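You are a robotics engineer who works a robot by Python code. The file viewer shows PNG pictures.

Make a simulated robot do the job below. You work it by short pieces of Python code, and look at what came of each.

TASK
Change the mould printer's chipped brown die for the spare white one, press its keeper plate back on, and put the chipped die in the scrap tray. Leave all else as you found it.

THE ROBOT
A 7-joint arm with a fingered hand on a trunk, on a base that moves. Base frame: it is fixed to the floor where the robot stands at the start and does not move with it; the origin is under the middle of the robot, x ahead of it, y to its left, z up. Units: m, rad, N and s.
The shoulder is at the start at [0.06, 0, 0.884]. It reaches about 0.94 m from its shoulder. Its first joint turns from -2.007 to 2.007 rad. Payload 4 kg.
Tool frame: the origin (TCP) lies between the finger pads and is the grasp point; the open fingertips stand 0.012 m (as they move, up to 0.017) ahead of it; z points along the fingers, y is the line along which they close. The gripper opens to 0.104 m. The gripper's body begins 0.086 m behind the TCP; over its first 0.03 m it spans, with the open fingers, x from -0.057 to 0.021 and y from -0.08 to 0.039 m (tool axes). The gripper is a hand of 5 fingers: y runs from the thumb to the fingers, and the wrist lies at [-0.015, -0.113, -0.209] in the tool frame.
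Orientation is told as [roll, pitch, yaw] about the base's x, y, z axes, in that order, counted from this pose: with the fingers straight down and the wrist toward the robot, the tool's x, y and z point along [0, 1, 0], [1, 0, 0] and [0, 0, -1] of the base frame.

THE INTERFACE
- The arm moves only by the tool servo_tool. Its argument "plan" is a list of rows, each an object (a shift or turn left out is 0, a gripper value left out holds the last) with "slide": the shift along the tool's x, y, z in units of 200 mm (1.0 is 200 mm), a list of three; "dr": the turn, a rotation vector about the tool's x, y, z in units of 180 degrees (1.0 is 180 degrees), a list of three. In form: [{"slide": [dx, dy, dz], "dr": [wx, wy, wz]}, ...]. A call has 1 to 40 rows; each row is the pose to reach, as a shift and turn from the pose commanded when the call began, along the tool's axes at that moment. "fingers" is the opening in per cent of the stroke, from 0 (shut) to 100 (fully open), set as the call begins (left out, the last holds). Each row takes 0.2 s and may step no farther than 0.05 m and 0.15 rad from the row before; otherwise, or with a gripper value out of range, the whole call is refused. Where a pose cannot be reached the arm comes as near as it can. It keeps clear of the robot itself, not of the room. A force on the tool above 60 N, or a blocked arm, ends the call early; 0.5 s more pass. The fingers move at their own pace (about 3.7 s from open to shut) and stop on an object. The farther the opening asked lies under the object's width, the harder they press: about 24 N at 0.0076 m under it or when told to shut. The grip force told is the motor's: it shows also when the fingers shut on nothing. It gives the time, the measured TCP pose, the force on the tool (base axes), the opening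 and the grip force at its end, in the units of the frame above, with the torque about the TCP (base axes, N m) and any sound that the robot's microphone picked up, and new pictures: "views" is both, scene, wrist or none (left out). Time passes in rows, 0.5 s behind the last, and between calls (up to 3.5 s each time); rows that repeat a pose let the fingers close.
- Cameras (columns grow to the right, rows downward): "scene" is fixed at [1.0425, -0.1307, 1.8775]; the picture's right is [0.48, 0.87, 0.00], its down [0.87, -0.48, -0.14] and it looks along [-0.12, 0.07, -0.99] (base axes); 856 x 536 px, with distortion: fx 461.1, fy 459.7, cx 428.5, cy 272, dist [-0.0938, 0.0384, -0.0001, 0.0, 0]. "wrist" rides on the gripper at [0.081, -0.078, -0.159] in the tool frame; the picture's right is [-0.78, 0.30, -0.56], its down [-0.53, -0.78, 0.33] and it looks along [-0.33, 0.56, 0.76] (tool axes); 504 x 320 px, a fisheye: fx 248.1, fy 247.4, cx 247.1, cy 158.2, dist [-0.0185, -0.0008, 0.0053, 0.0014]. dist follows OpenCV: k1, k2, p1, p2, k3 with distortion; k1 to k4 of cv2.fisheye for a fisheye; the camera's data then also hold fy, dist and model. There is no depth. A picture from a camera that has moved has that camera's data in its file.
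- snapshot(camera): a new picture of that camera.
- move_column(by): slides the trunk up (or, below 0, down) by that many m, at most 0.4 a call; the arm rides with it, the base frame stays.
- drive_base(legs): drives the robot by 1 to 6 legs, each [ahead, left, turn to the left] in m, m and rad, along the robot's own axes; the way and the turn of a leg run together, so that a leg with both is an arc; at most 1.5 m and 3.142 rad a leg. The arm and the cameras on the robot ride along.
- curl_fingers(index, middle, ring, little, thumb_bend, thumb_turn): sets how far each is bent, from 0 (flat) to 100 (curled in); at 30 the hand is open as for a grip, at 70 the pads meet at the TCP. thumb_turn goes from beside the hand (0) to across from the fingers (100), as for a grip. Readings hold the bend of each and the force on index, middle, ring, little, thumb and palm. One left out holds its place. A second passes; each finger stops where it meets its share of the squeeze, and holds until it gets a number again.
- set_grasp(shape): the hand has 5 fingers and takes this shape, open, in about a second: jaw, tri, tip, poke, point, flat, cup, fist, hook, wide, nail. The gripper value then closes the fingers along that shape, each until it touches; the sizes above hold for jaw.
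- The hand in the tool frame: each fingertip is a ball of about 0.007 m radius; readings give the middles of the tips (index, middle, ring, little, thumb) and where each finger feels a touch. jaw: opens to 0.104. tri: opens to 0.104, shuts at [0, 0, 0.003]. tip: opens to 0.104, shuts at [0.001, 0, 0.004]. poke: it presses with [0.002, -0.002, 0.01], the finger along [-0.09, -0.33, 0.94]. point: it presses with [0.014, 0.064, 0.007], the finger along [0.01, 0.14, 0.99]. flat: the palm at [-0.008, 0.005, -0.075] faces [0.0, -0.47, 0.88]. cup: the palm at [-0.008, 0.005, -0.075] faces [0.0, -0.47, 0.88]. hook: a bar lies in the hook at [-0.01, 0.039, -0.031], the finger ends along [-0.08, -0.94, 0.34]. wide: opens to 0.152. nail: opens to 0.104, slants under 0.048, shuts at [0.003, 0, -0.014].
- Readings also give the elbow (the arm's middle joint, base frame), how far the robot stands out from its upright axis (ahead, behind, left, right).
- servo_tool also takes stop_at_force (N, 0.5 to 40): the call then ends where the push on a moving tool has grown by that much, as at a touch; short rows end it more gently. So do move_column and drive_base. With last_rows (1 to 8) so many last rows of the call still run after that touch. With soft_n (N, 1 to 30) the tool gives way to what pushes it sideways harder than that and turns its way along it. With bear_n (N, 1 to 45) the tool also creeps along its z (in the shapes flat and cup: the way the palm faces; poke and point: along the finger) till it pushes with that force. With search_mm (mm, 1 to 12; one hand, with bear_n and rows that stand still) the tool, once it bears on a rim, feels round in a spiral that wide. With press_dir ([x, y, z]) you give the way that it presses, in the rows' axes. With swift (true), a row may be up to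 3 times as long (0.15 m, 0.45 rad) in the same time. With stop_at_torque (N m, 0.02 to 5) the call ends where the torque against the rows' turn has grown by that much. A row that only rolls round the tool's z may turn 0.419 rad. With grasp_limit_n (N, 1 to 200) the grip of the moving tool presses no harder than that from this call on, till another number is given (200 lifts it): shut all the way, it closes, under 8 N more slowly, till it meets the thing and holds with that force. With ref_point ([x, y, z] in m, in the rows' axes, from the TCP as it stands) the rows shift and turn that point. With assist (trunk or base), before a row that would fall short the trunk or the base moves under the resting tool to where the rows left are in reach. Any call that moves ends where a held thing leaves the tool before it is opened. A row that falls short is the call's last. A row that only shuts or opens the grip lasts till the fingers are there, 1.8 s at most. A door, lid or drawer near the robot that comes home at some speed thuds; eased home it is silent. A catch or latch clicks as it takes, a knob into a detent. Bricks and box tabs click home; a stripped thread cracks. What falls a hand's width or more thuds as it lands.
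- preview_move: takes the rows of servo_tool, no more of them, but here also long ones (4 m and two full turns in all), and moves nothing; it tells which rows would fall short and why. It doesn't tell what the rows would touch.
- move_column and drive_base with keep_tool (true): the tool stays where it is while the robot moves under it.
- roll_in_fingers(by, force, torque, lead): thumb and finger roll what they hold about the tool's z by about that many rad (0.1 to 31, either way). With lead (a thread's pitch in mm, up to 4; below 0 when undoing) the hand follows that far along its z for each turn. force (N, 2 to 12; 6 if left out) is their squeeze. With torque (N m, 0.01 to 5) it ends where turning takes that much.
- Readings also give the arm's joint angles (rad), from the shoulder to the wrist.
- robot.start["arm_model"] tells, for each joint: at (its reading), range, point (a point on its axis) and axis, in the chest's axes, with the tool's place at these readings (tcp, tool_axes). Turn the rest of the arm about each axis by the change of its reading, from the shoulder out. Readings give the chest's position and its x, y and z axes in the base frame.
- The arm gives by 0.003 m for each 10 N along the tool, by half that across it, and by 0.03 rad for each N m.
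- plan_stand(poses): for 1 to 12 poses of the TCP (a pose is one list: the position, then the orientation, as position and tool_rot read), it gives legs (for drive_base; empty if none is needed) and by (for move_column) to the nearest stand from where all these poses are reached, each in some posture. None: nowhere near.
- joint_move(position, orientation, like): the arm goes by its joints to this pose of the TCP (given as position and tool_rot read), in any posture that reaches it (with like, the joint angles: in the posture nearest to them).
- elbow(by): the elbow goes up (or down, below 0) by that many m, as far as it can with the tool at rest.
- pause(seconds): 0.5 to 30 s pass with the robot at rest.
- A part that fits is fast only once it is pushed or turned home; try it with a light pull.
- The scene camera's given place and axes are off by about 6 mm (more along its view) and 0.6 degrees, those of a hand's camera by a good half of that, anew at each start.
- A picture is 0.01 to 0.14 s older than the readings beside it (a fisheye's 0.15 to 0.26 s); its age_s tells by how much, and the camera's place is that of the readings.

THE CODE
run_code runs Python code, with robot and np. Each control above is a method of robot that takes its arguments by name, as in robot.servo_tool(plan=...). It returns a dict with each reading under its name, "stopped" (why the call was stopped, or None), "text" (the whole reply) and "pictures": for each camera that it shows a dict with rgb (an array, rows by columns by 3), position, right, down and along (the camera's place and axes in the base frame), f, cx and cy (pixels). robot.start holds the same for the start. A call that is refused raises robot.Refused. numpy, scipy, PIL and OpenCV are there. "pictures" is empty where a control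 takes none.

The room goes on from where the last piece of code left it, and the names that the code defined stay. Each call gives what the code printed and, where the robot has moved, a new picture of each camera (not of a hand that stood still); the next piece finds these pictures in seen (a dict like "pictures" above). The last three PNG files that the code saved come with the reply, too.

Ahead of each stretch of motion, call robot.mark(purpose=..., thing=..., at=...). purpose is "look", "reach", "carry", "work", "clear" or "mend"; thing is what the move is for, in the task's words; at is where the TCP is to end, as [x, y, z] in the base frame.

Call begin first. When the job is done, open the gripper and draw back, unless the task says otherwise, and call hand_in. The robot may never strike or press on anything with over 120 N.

Request:
begin()

```text
The code runs in /workdir/runs/start0.
time_s: 0.0
position: [0.4604, -0.1339, 1.0135]
tool_rot: [-0.001, 0.0, 0.001]
contact_force: [-0.4, 0.2, -0.3]
ft_torque: [0.01, 0.05, -0.01]
finger_gap: 0.1039
gripper_force: 0.0
shape: jaw
bend: [30.0, 30.0, 30.0, 30.0, 30.0, 97.0]
finger forces: [0.1, 0.1, 0.0, 0.0, 0.0, 0.0]
fingertips: [[0.0059, 0.0578, 0.0024], [-0.0108, 0.0587, 0.0046], [-0.0281, 0.0589, -0.0003], [-0.043, 0.0566, -0.0193], [0.0002, -0.059, 0.002]]
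joint angles: [1.95, 0.496, 1.963, 1.674, -0.469, 1.016, 0.019]
elbow: [-0.0019, -0.1559, 1.1923]
trunk travel left (down, up): [-0.464, 0.526]
robot x, y, heading: [0.0003, 0.0037, 0.0]
stands out: [0.537, 0.276, 0.276, 0.276]
chest position: [0.0006, -0.0008, 0.883]
chest axes: [[1.0, 0.0, -0.0005], [0.0, 1.0, 0.0002], [0.0005, -0.0002, 1.0]]
at 0 s; pictures: scene, wrist
```

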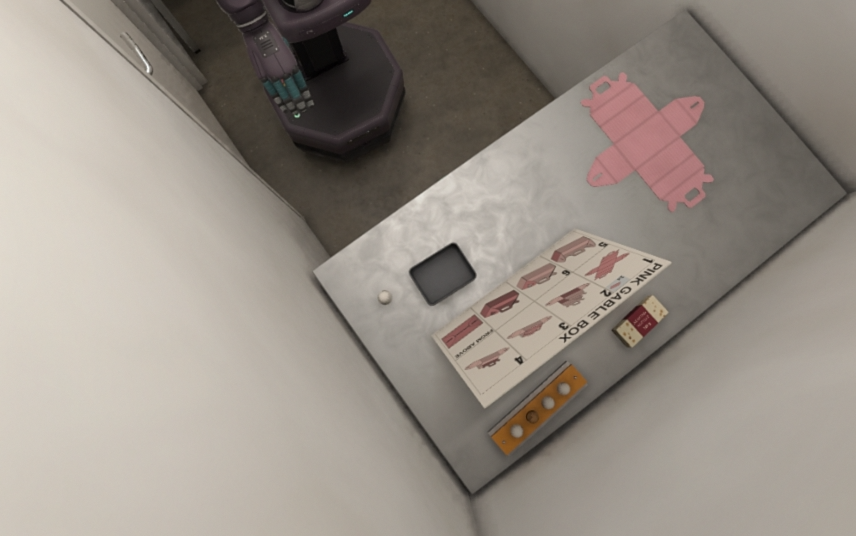

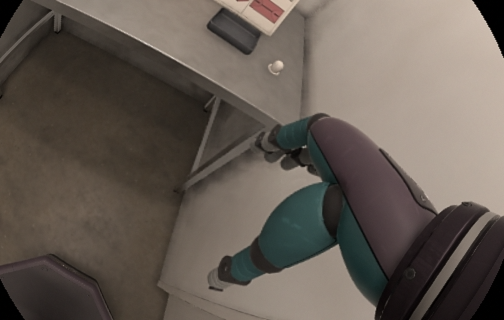

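```python
import cv2, json
from PIL import Image
S=robot.start
print(S.keys())
for k,v in S.items():
    if k not in('pictures','text'): print(k,v)
for c,p in S['pictures'].items():
    print(c,{k:v for k,v in p.items() if k!='rgb'})
def crop(p,x0,y0,x1,y1,s,name):
    im=Image.fromarray(p['rgb'] if isinstance(p,dict) else p).crop((x0,y0,x1,y1)).resize(((x1-x0)*s,(y1-y0)*s),Image.BICUBIC); im.save(name)
sc=S['pictures']['scene']
crop(sc,470,340,610,470,7,'a.png')
crop(sc,350,220,500,340,7,'b.png')
crop(S['pictures']['wrist'],180,0,330,110,7,'c.png')
```

```text
dict_keys(['stopped', 'text', 'time_s', 'position', 'tool_rot', 'contact_force', 'ft_torque', 'finger_gap', 'gripper_force', 'shape', 'bend', 'finger forces', 'fingertips', 'joint angles', 'elbow', 'trunk travel left (down, up)', 'robot x, y, heading', 'stands out', 'chest position', 'chest axes', 'pictures', 'arm_model'])
stopped None
time_s 0.0
position [0.4604, -0.1339, 1.0135]
tool_rot [-0.001, 0.0, 0.001]
contact_force [-0.4, 0.2, -0.3]
ft_torque [0.01, 0.05, -0.01]
finger_gap 0.1039
gripper_force 0.0
shape jaw
bend [30.0, 30.0, 30.0, 30.0, 30.0, 97.0]
finger forces [0.1, 0.1, 0.0, 0.0, 0.0, 0.0]
fingertips [[0.0059, 0.0578, 0.0024], [-0.0108, 0.0587, 0.0046], [-0.0281, 0.0589, -0.0003], [-0.043, 0.0566, -0.0193], [0.0002, -0.059, 0.002]]
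joint angles [1.95, 0.496, 1.963, 1.674, -0.469, 1.016, 0.019]
elbow [-0.0019, -0.1559, 1.1923]
trunk travel left (down, up) [-0.464, 0.526]
robot x, y, heading [0.0003, 0.0037, 0.0]
stands out [0.537, 0.276, 0.276, 0.276]
chest position [0.0006, -0.0008, 0.883]
chest axes [[1.0, 0.0, -0.0005], [0.0, 1.0, 0.0002], [0.0005, -0.0002, 1.0]]
arm_model {'at': [1.94988, 0.49602, 1.9635, 1.67342, -0.4688, 1.01648, 0.01885], 'range': [[-1.95477, 1.95477], [-0.31416, 2.70526], [-2.56563, 2.56563], [0.03491, 2.6529], [-2.86234, 2.86234], [-2.00713, 2.00713], [-3.00197, 3.00197]], 'point': [[0.0596, 0.0001, -0.0999], [0.0595, 0.0001, 0.0001], [0.041, -0.0463, 0.0925], [-0.0023, -0.1546, 0.3079], [0.1092, -0.1528, 0.3182], [0.3462, -0.1489, 0.34], [0.3884, -0.1489, 0.2841]], 'axis': [[0.0005, -0.0002, -1.0], [0.929, -0.3701, 0.0005], [-0.1766, -0.442, 0.8794], [-0.055, 0.8965, 0.4396], [0.9957, 0.0162, 0.0917], [-0.0152, 0.9998, -0.0116], [0.6021, -0.0001, -0.7984]], 'slides': [False, False, False, False, False, False, False], 'tcp': [0.4598, -0.1339, 0.1309], 'tool_axes': [[-0.0001, 1.0, -0.0002], [1.0, 0.0001, 0.0004], [0.0004, -0.0002, -1.0]]}
scene {'position': array([ 1.0425, -0.1307,  1.8775]), 'right': array([0.4847, 0.8747, 0.    ]), 'down': array([ 0.8661, -0.48  , -0.1397]), 'along': array([-0.1222,  0.0677, -0.9902]), 'f': 461.1, 'cx': 428.5, 'cy': 272.0, 'fy': 459.7, 'dist': array([-0.0938,  0.0384, -0.0001,  0.    ,  0.    ]), 'model': 'radial', 'age_s': 0.093}
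wrist {'position': array([ 0.3833, -0.0534,  1.1729]), 'right': array([ 0.2956, -0.7763,  0.5567]), 'down': array([-0.7761, -0.535 , -0.334 ]), 'along': array([ 0.557 , -0.3334, -0.7606]), 'f': 248.1, 'cx': 247.1, 'cy': 158.2, 'fy': 247.4, 'dist': array([-0.0185, -0.0008,  0.0053,  0.0014]), 'model': 'fisheye', 'age_s': 0.243}
at 0 s; pictures: a.png, b.png, c.png
```

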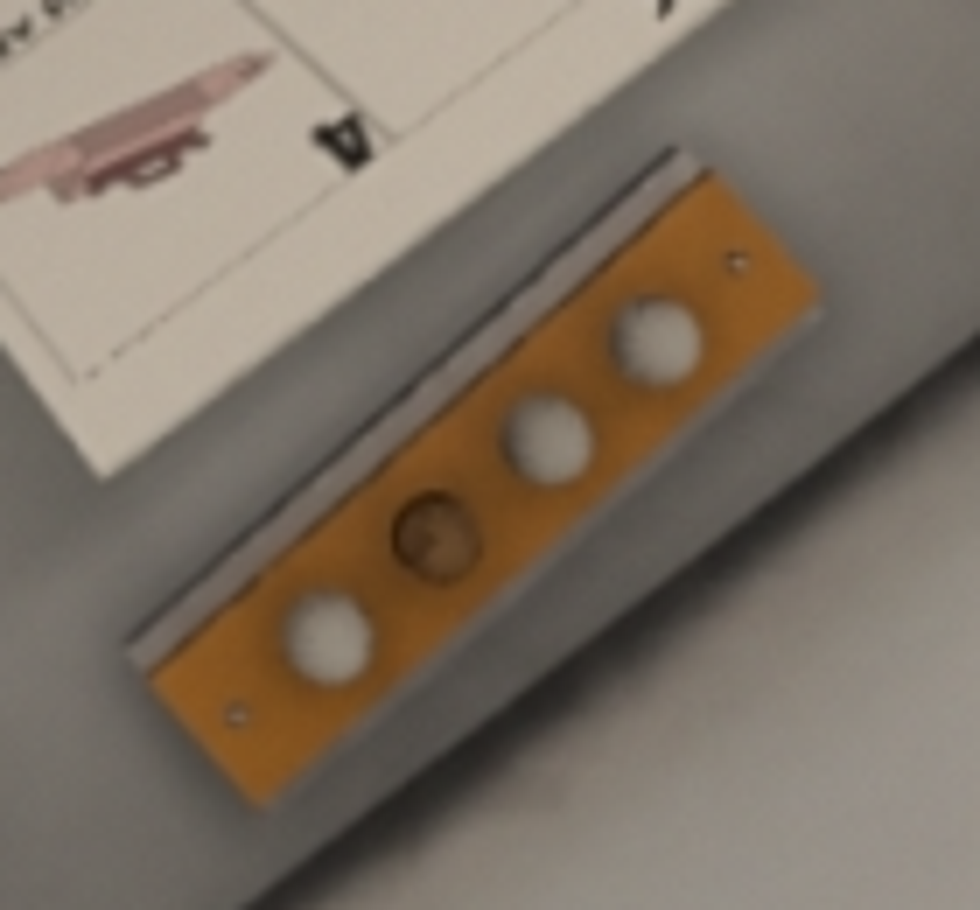

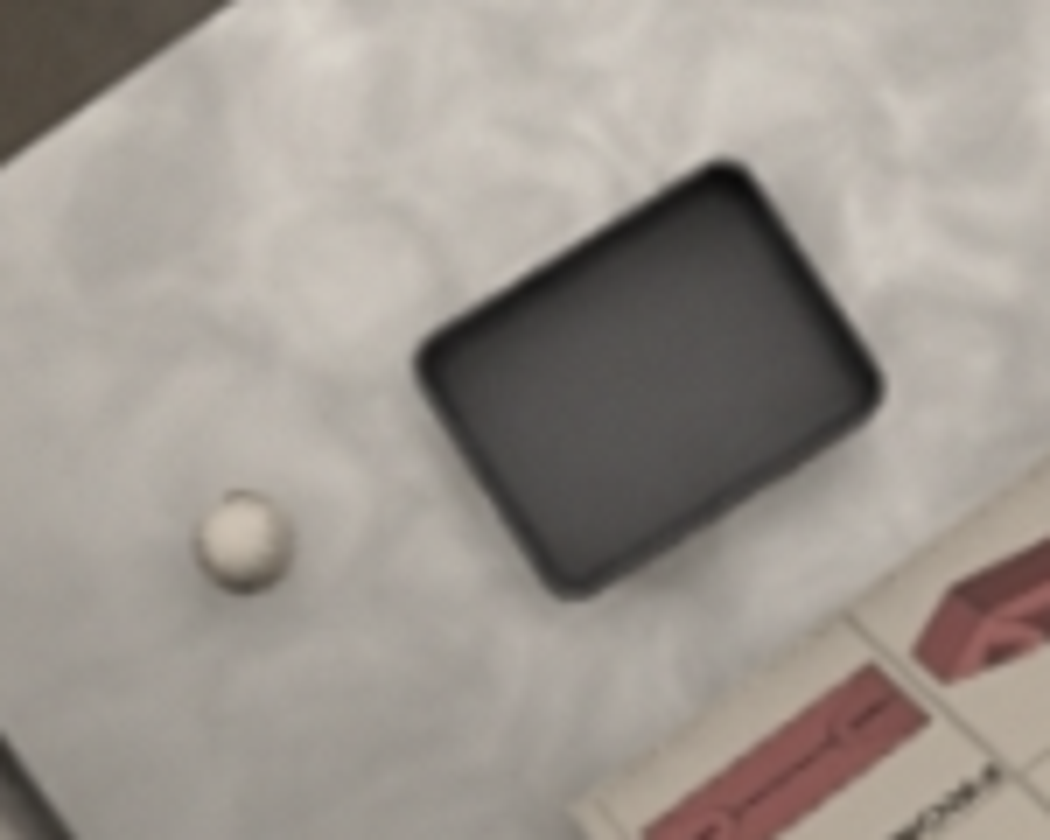

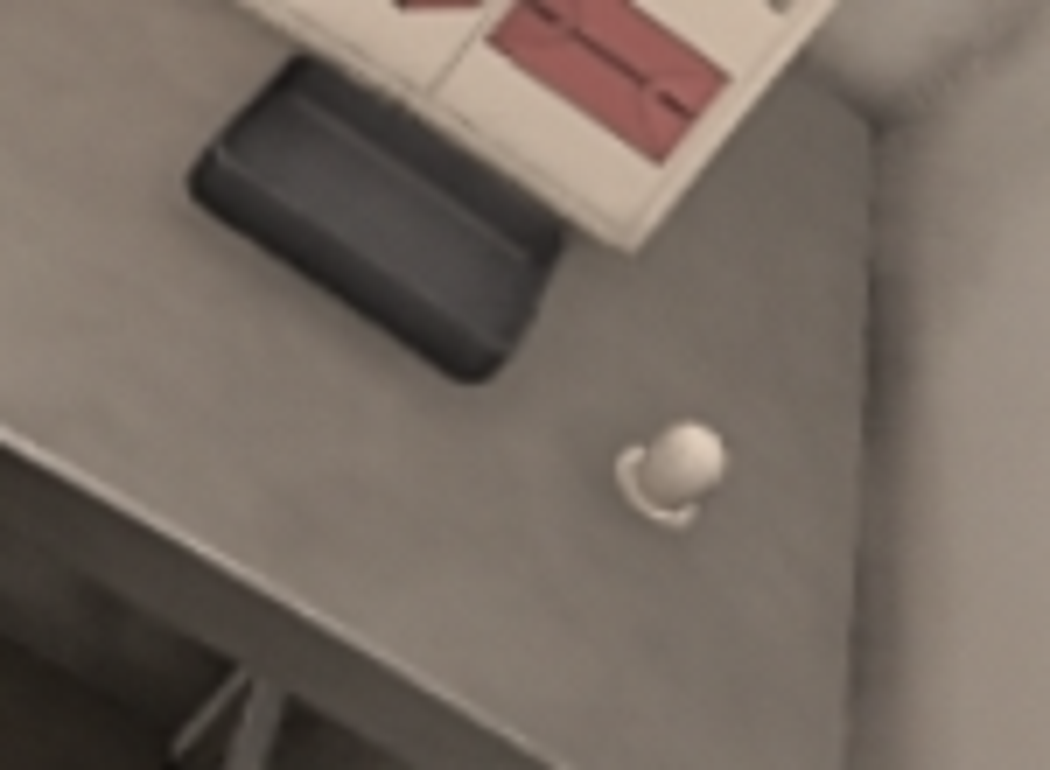

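```python
def ray(p,u,v):
    K=np.array([[p['f'],0,p['cx']],[0,p['fy'],p['cy']],[0,0,1.]])
    pt=np.array([[[u,v]]],float)
    if p['model']=='fisheye': q=cv2.fisheye.undistortPoints(pt,K,np.array(p['dist'],float))
    else: q=cv2.undistortPointsIter(pt,K,np.array(p['dist'],float),None,None,(3,50,1e-9))
    x,y=q.ravel()
    d=x*np.array(p['right'])+y*np.array(p['down'])+np.array(p['along'])
    return np.array(p['position'],float),d/np.linalg.norm(d)
def atz(p,u,v,z):
    o,d=ray(p,u,v); return o+d*(z-o[2])/d[2]
def proj(p,P):
    P=np.atleast_2d(np.array(P,float))-np.array(p['position'])
    C=np.stack([P@np.array(p['right']),P@np.array(p['down']),P@np.array(p['along'])],1)
    k=p['dist']
    if p['model']=='fisheye':
        r=np.hypot(C[:,0],C[:,1]); th=np.arctan2(r,C[:,2])
        td=th*(1+k[0]*th**2+k[1]*th**4+k[2]*th**6+k[3]*th**8)
        x=C[:,0]/np.maximum(r,1e-12)*td;y=C[:,1]/np.maximum(r,1e-12)*td
    else:
        a=C[:,0]/C[:,2];b=C[:,1]/C[:,2];r2=a*a+b*b;g=1+k[0]*r2+k[1]*r2**2+k[4]*r2**3
        x=a*g+2*k[2]*a*b+k[3]*(r2+2*a*a);y=b*g+k[2]*(r2+2*b*b)+2*k[3]*a*b
    return np.stack([p['f']*x+p['cx'],p['fy']*y+p['cy']],1)
def tri(obs):
    A=np.zeros((3,3));b=np.zeros(3);R=[]
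    for p,u,v in obs:
        o,d=ray(p,u,v);M=np.eye(3)-np.outer(d,d);A+=M;b+=M@o;R.append((o,M))
    X=np.linalg.solve(A,b);return X.round(4),[round(float(np.linalg.norm(M@(X-o))),4) for o,M in R]
def avg(cam,n=8):
    ims=[]
    for i in range(n):
        r=robot.snapshot(camera=cam);p=r['pictures'][cam];ims.append(p['rgb'].astype(float))
    p=dict(p);p['f64']=np.mean(ims,0);p['rgb']=p['f64'].round().astype(np.uint8);return p
r=robot.snapshot(camera='scene');print(r['text'])
sc0=avg('scene',12);w0=avg('wrist',12)
print(robot.snapshot(camera='scene')['text'])
print('die',tri([(sc0,350+243/7-.5,220+535/7-.5),(w0,180+692/7-.5,452/7-.5)]))
print('tray near-left',tri([(sc0,350+725/7-.5,220+163/7-.5),(w0,180+205/7-.5,150/7-.5)]))
print('sign bot right',tri([(sc0,431,335),(w0,180+633/7-.5,252/7-.5)]))
crop(sc0,280,180,700,520,3,'a.png')
crop(w0,0,0,504,320,3,'b.png')
crop(sc0,100,0,560,300,3,'c.png')
```

```text
taken
taken
die (array([ 0.9143, -0.1778,  0.8513]), [0.0046, 0.0046])
tray near-left (array([0.8837, 0.0192, 0.8473]), [0.0021, 0.0021])
sign bot right (array([ 1.0414, -0.1277,  0.8333]), [0.0038, 0.0038])
at 0 s; pictures: a.png, b.png, c.png
```

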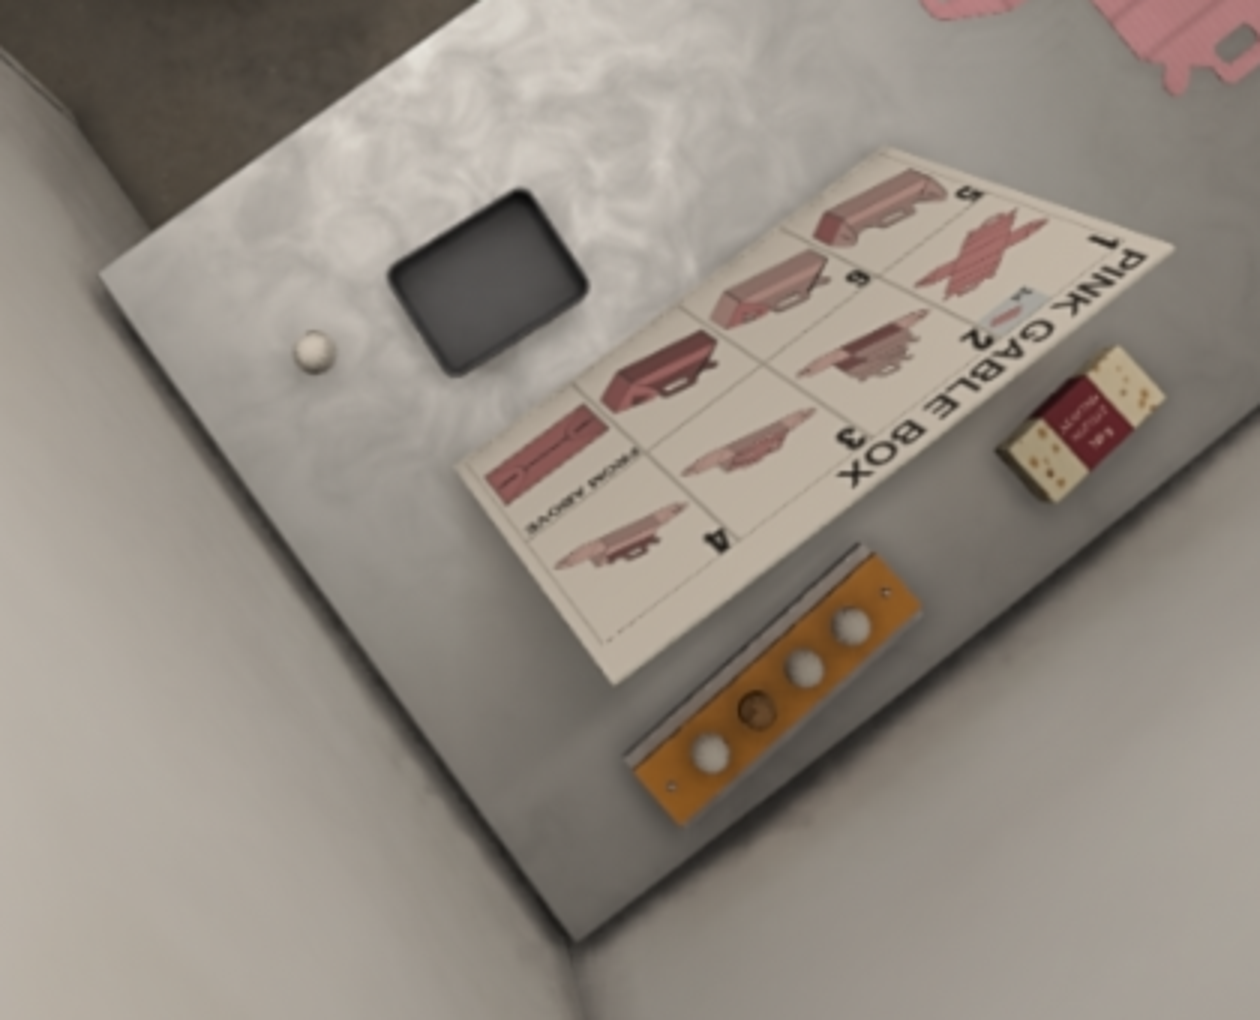

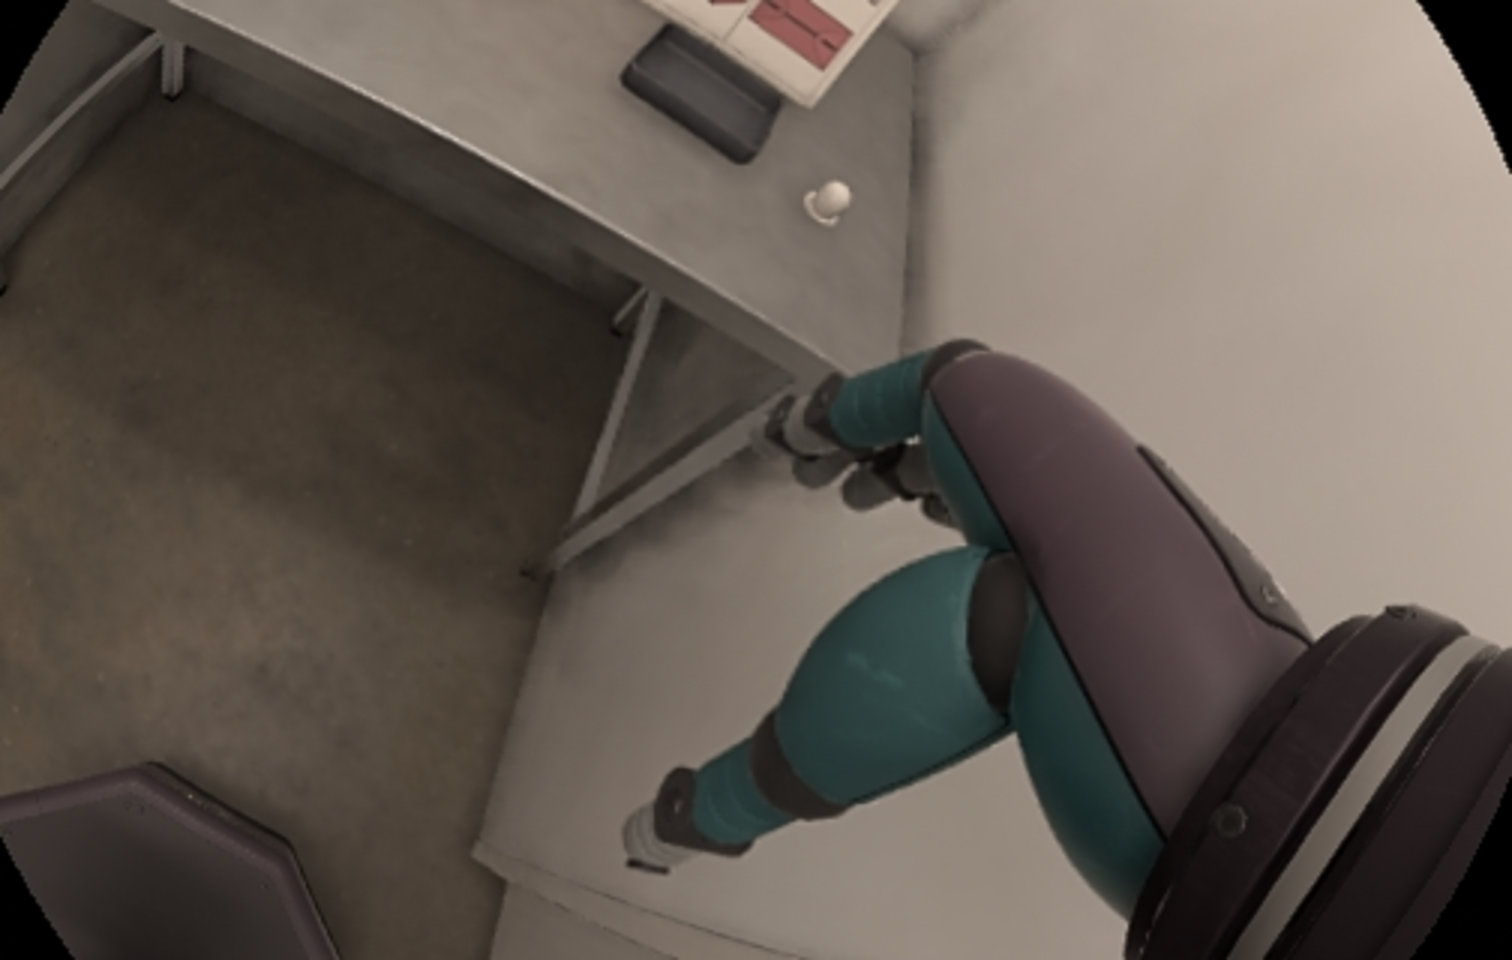

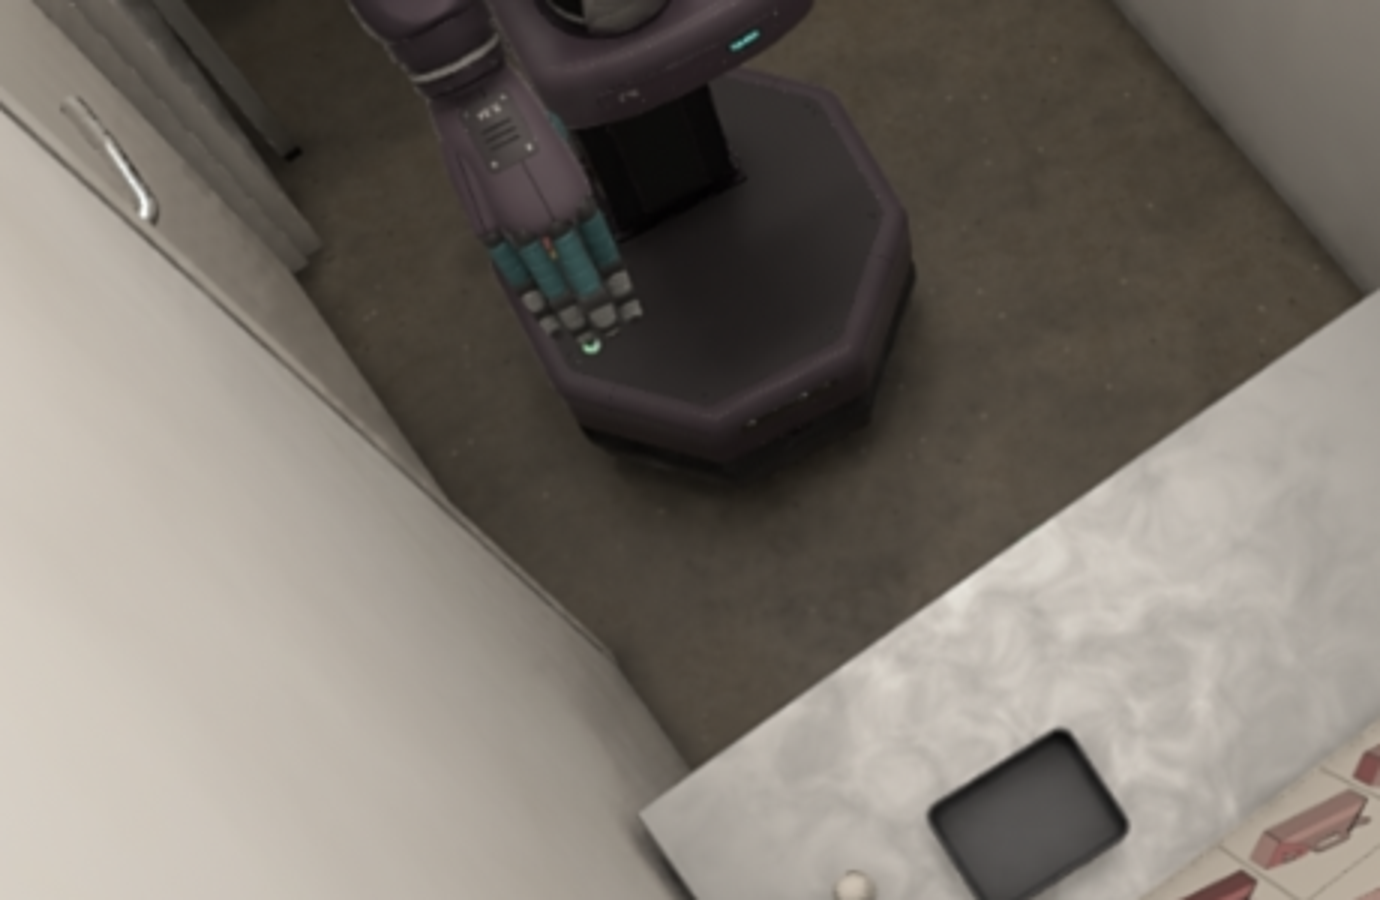

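```python
from scipy.optimize import least_squares
from scipy.spatial.transform import Rotation as Rot
np.set_printoptions(precision=4,suppress=True,linewidth=160)
f3=lambda x,y:(280+x/3-.5,180+y/3-.5)
for n,uv in dict(near_r=f3(100,274),far_r=f3(577,941),near_l=(688,10),far_l=(846,194)).items():
    print(n,atz(sc0,*uv,0.81))
cs=[f3(453,466),f3(885,146),f3(1177,245),f3(615,686)]
ds=[ray(sc0,*c)[1] for c in cs];o=sc0['position']
def res(t):
    P=[o+d*k for d,k in zip(ds,t)]
    return np.r_[P[0]-P[1]+P[2]-P[3],P[0][2]-0.825]
t=least_squares(res,[1,1,1,1]).x
P=[o+d*k for d,k in zip(ds,t)];print(np.array(P));print((P[1]-P[0])@(P[3]-P[0]),np.linalg.norm(P[1]-P[0]),np.linalg.norm(P[3]-P[0]))
f7=lambda x,y:(470+x/7-.5,340+y/7-.5)
for z in (0.83,0.85,0.87):
  print(z)
  for n,uv in dict(a=f7(150,682),b=f7(712,172),c=f7(822,300),d=f7(260,812),p1=f7(238,715),p2=f7(737,262),d1=f7(330,640),d2=f7(437,537),d3=f7(550,440),d4=f7(657,342)).items(): print(n,atz(sc0,*uv,z))
def ortho(p,z,x0,x1,y0,y1,res):
    xs=np.arange(x1,x0,-res);ys=np.arange(y1,y0,-res)
    X,Y=np.meshgrid(xs,ys,indexing='ij')
    uv=proj(p,np.stack([X.ravel(),Y.ravel(),np.full(X.size,z)],1)).astype(np.float32)
    return cv2.remap(p['rgb'],uv[:,0].reshape(X.shape),uv[:,1].reshape(X.shape),cv2.INTER_CUBIC)
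im=ortho(sc0,0.81,0.6,1.7,-0.5,1.1,0.00125)
for x in np.arange(0.6,1.7,0.1): r_=int((1.7-x)/0.00125);cv2.line(im,(0,r_),(1280,r_),(0,0,255),1);cv2.putText(im,'%.1f'%x,(0,r_),0,.5,(255,0,0))
for y in np.arange(-.5,1.1,0.1): c_=int((1.1-y)/0.00125);cv2.line(im,(c_,0),(c_,880),(0,0,255),1);cv2.putText(im,'%.1f'%y,(c_,12),0,.5,(255,0,0))
Image.fromarray(im).save('a.png')
crop(sc0,480,350,600,465,9,'b.png')
# table edge in wrist view
for uv in [(100/3,0),(500/3,165/3),(820/3,357/3),(917/3,55/3),(900/3,340/3)]: print(atz(w0,*uv,0.81))
print(tri([(sc0,*f3(577,941)),(w0,917/3-.5,55/3-.5)]))
```

```text
near_r [ 0.7764 -0.2944  0.81  ]
far_r [ 1.3954 -0.2157  0.81  ]
near_l [0.6259 0.8951 0.81  ]
far_l [1.2489 0.9658 0.81  ]
[[ 1.0409 -0.1247  0.825 ]
 [ 0.9875  0.2976  0.8147]
 [ 1.1387  0.3156  1.0801]
 [ 1.1922 -0.1067  1.0904]]
-0.00324262811243333 0.4258202518371174 0.3059976158822413
0.83
a [ 1.3034 -0.1174  0.83  ]
b [1.2537 0.1207 0.83  ]
c [1.3066 0.1311 0.83  ]
d [ 1.3557 -0.1071  0.83  ]
p1 [ 1.3261 -0.0982  0.83  ]
p2 [1.2824 0.1131 0.83  ]
d1 [ 1.3202 -0.0612  0.83  ]
d2 [ 1.3092 -0.0153  0.83  ]
d3 [1.3009 0.0316 0.83  ]
d4 [1.2914 0.0774 0.83  ]
0.85
a [ 1.2984 -0.1177  0.85  ]
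b [1.2497 0.1159 0.85  ]
c [1.3016 0.1261 0.85  ]
d [ 1.3497 -0.1076  0.85  ]
p1 [ 1.3207 -0.0989  0.85  ]
p2 [1.2778 0.1084 0.85  ]
d1 [ 1.3149 -0.0625  0.85  ]
d2 [ 1.3041 -0.0175  0.85  ]
d3 [1.2959 0.0285 0.85  ]
d4 [1.2866 0.0735 0.85  ]
0.87
a [ 1.2934 -0.1179  0.87  ]
b [1.2456 0.1111 0.87  ]
c [1.2966 0.1211 0.87  ]
d [ 1.3437 -0.108   0.87  ]
p1 [ 1.3152 -0.0995  0.87  ]
p2 [1.2733 0.1038 0.87  ]
d1 [ 1.3096 -0.0638  0.87  ]
d2 [ 1.299  -0.0198  0.87  ]
d3 [1.291  0.0254 0.87  ]
d4 [1.2819 0.0695 0.87  ]
[0.6734 0.3751 0.81  ]
[0.748  0.0341 0.81  ]
[ 0.7831 -0.2388  0.81  ]
[ 1.4496 -0.2353  0.81  ]
[ 0.8661 -0.3077  0.81  ]
(array([ 1.3878, -0.2178,  0.8313]), [0.0039, 0.0039])
at 0 s; pictures: a.png, b.png
```

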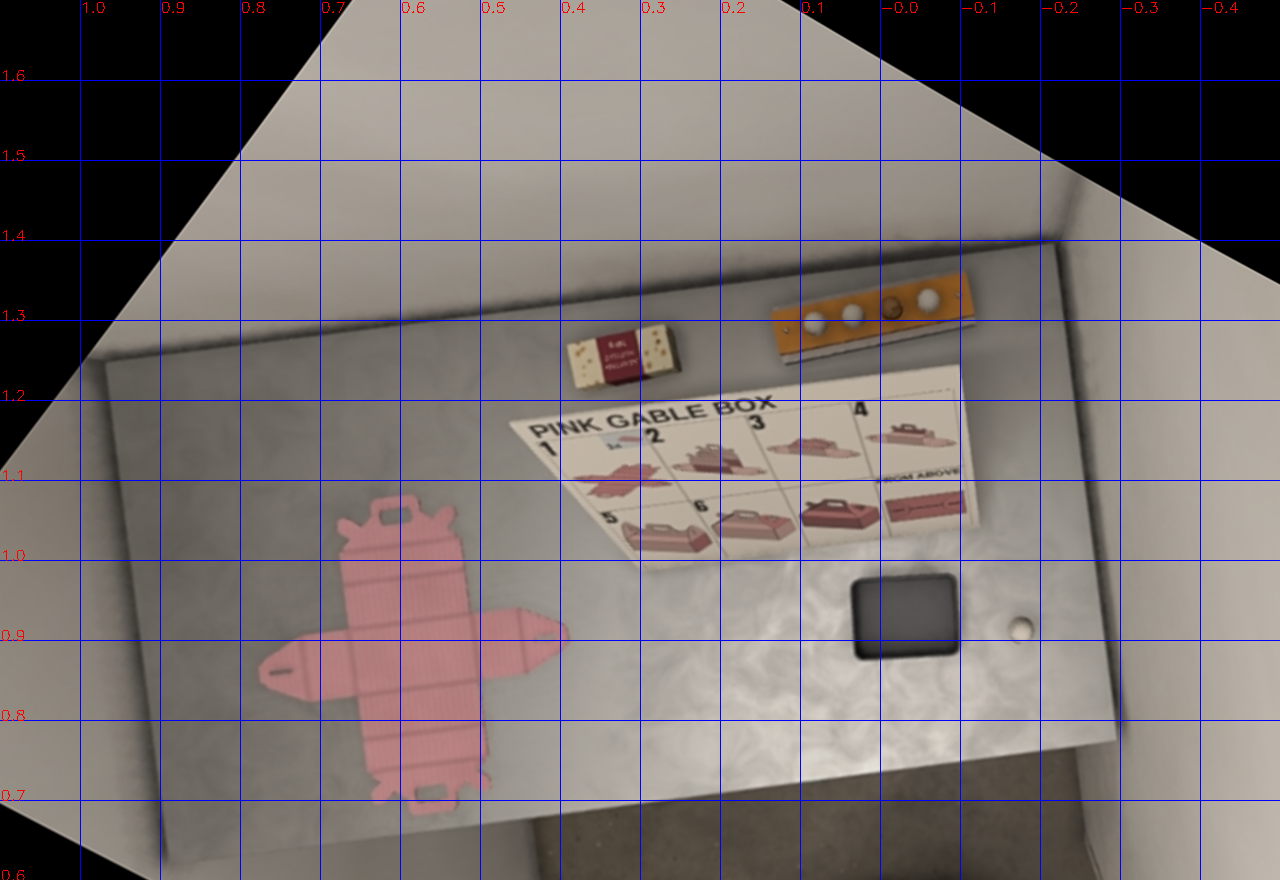

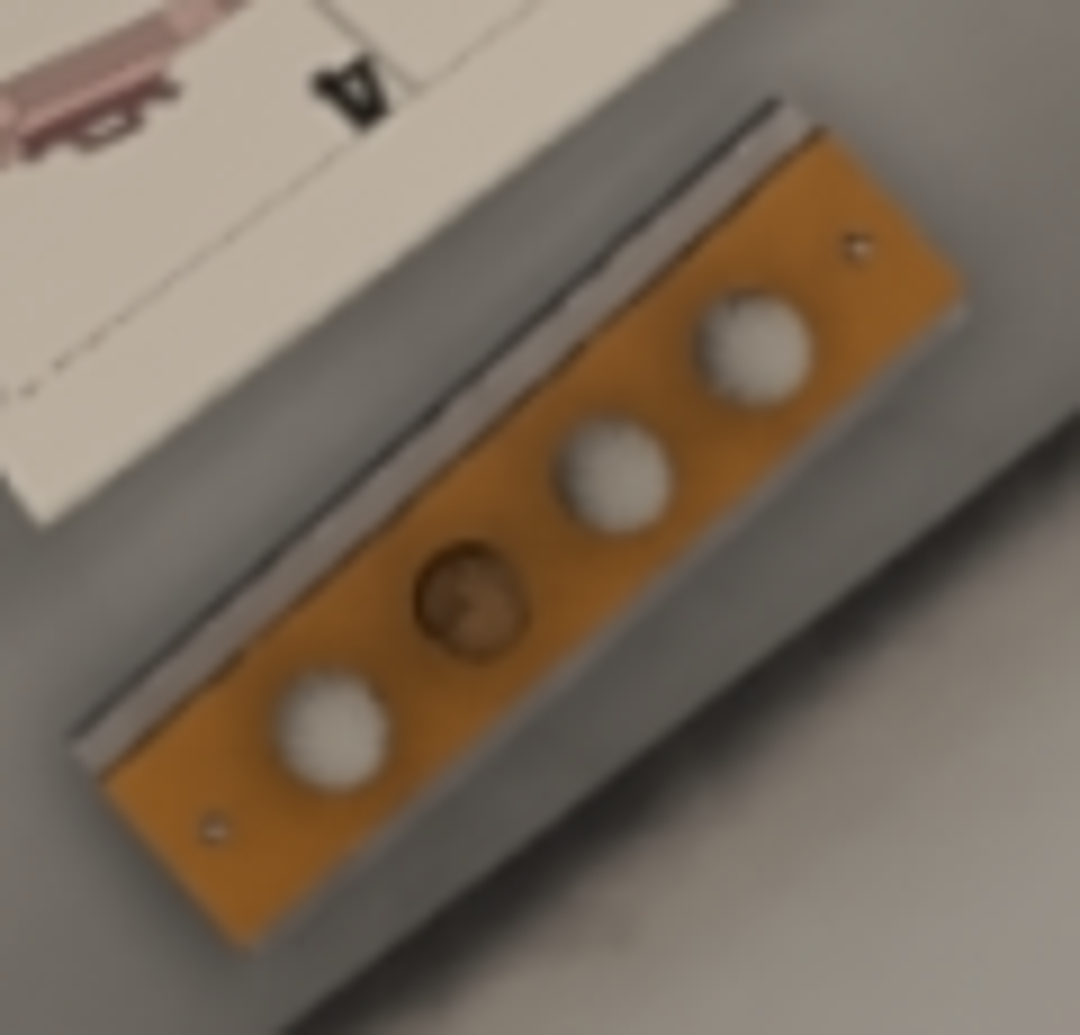

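```python
g=np.clip((sc0['f64']/255)**0.5*300-20,0,255).astype(np.uint8)
crop(g,200,0,420,170,6,'a.png')
g=np.clip((w0['f64']/255)**0.6*320-20,0,255).astype(np.uint8)
crop(g,0,0,330,320,4,'b.png')
fc=lambda x,y:(100+x/3-.5,y/3-.5)
print('base corner', tri([(sc0,*fc(722,432)),(w0,290/3,850/3)]), tri([(sc0,*fc(862,355)),(w0,153/3,765/3)]))
for z in (0.15,0.2,0.25,0.3):
    print(z,[atz(sc0,*fc(*q),z)[:2] for q in [(722,432),(862,355),(905,215),(560,385),(620,240),(745,178)]])
for z in (0.6,0.7,0.75):
    print(z,[atz(sc0,*fc(*q),z)[:2] for q in [(570,85),(760,0),(580,128),(800,25)]])
print('floor',[atz(sc0,*fc(*q),0)[:2] for q in [(690,765),(612,655),(305,272),(320,245),(1365,292),(1110,0)]])
AM=S['arm_model']
def fk(q,full=False):
    R=np.eye(3);t=np.zeros(3);pts=[];axs=[]
    for i in range(7):
        a=np.array(AM['axis'][i]);a=a/np.linalg.norm(a);p=np.array(AM['point'][i])
        pts.append(R@p+t);axs.append(R@a)
        Ri=Rot.from_rotvec(a*(q[i]-AM['at'][i])).as_matrix()
        t=R@(p-Ri@p)+t;R=R@Ri
    tcp=R@np.array(AM['tcp'])+t;T=R@np.array(AM['tool_axes']).T
    return (tcp,T,np.array(pts),np.array(axs)) if full else (tcp,T)
print(fk(np.zeros(7),True))
```

```text
base corner (array([ 0.2714, -0.0865,  0.2936]), [0.0128, 0.0128]) (array([0.2717, 0.1002, 0.2961]), [0.0213, 0.0213])
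0.15 [array([ 0.2055, -0.069 ]), array([0.1994, 0.1451]), array([0.044 , 0.2943]), array([ 0.0363, -0.2291]), array([-0.1165, -0.064 ]), array([-0.1152,  0.1287])]
0.2 [array([ 0.2297, -0.0708]), array([0.2238, 0.1371]), array([0.0729, 0.282 ]), array([ 0.0654, -0.2263]), array([-0.0829, -0.0659]), array([-0.0817,  0.1212])]
0.25 [array([ 0.2539, -0.0726]), array([0.2482, 0.1291]), array([0.1018, 0.2697]), array([ 0.0945, -0.2234]), array([-0.0494, -0.0678]), array([-0.0482,  0.1137])]
0.3 [array([ 0.2781, -0.0744]), array([0.2726, 0.1212]), array([0.1307, 0.2574]), array([ 0.1237, -0.2206]), array([-0.0159, -0.0698]), array([-0.0147,  0.1062])]
0.6 [array([-0.0031, -0.0487]), array([0.0055, 0.1704]), array([ 0.0483, -0.0614]), array([0.0537, 0.1931])]
0.7 [array([ 0.0788, -0.0551]), array([0.0867, 0.1469]), array([ 0.1261, -0.0668]), array([0.1311, 0.1678])]
0.75 [array([ 0.1197, -0.0583]), array([0.1273, 0.1351]), array([ 0.165 , -0.0696]), array([0.1698, 0.1551])]
floor [array([ 0.5472, -0.3263]), array([ 0.353 , -0.3512]), array([-0.4134, -0.4968]), array([-0.4428, -0.4587]), array([0.3932, 0.8682]), array([-0.2172,  0.7849])]
(array([0.0943, 0.0154, 0.9355]), array([[ 0.    , -0.7989,  0.6015],
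       [ 1.    ,  0.0002,  0.0002],
       [-0.0002,  0.6015,  0.7989]]), array([[ 0.0596,  0.0001, -0.0999],
       [ 0.0596,  0.0001,  0.0001],
       [ 0.0595,  0.0001,  0.1051],
       [ 0.0593,  0.0002,  0.3501],
       [ 0.0593,  0.0002,  0.4621],
       [ 0.0592,  0.0003,  0.7001],
       [ 0.0591,  0.0003,  0.7702]]), array([[ 0.0005, -0.0002, -1.    ],
       [ 0.    ,  1.    , -0.0002],
       [-0.0004,  0.0002,  1.    ],
       [ 0.    ,  1.    , -0.0002],
       [-0.0005,  0.0002,  1.    ],
       [ 0.0001,  1.    , -0.0002],
       [-0.0004,  0.0002,  1.    ]]))
at 0 s; pictures: a.png, b.png
```

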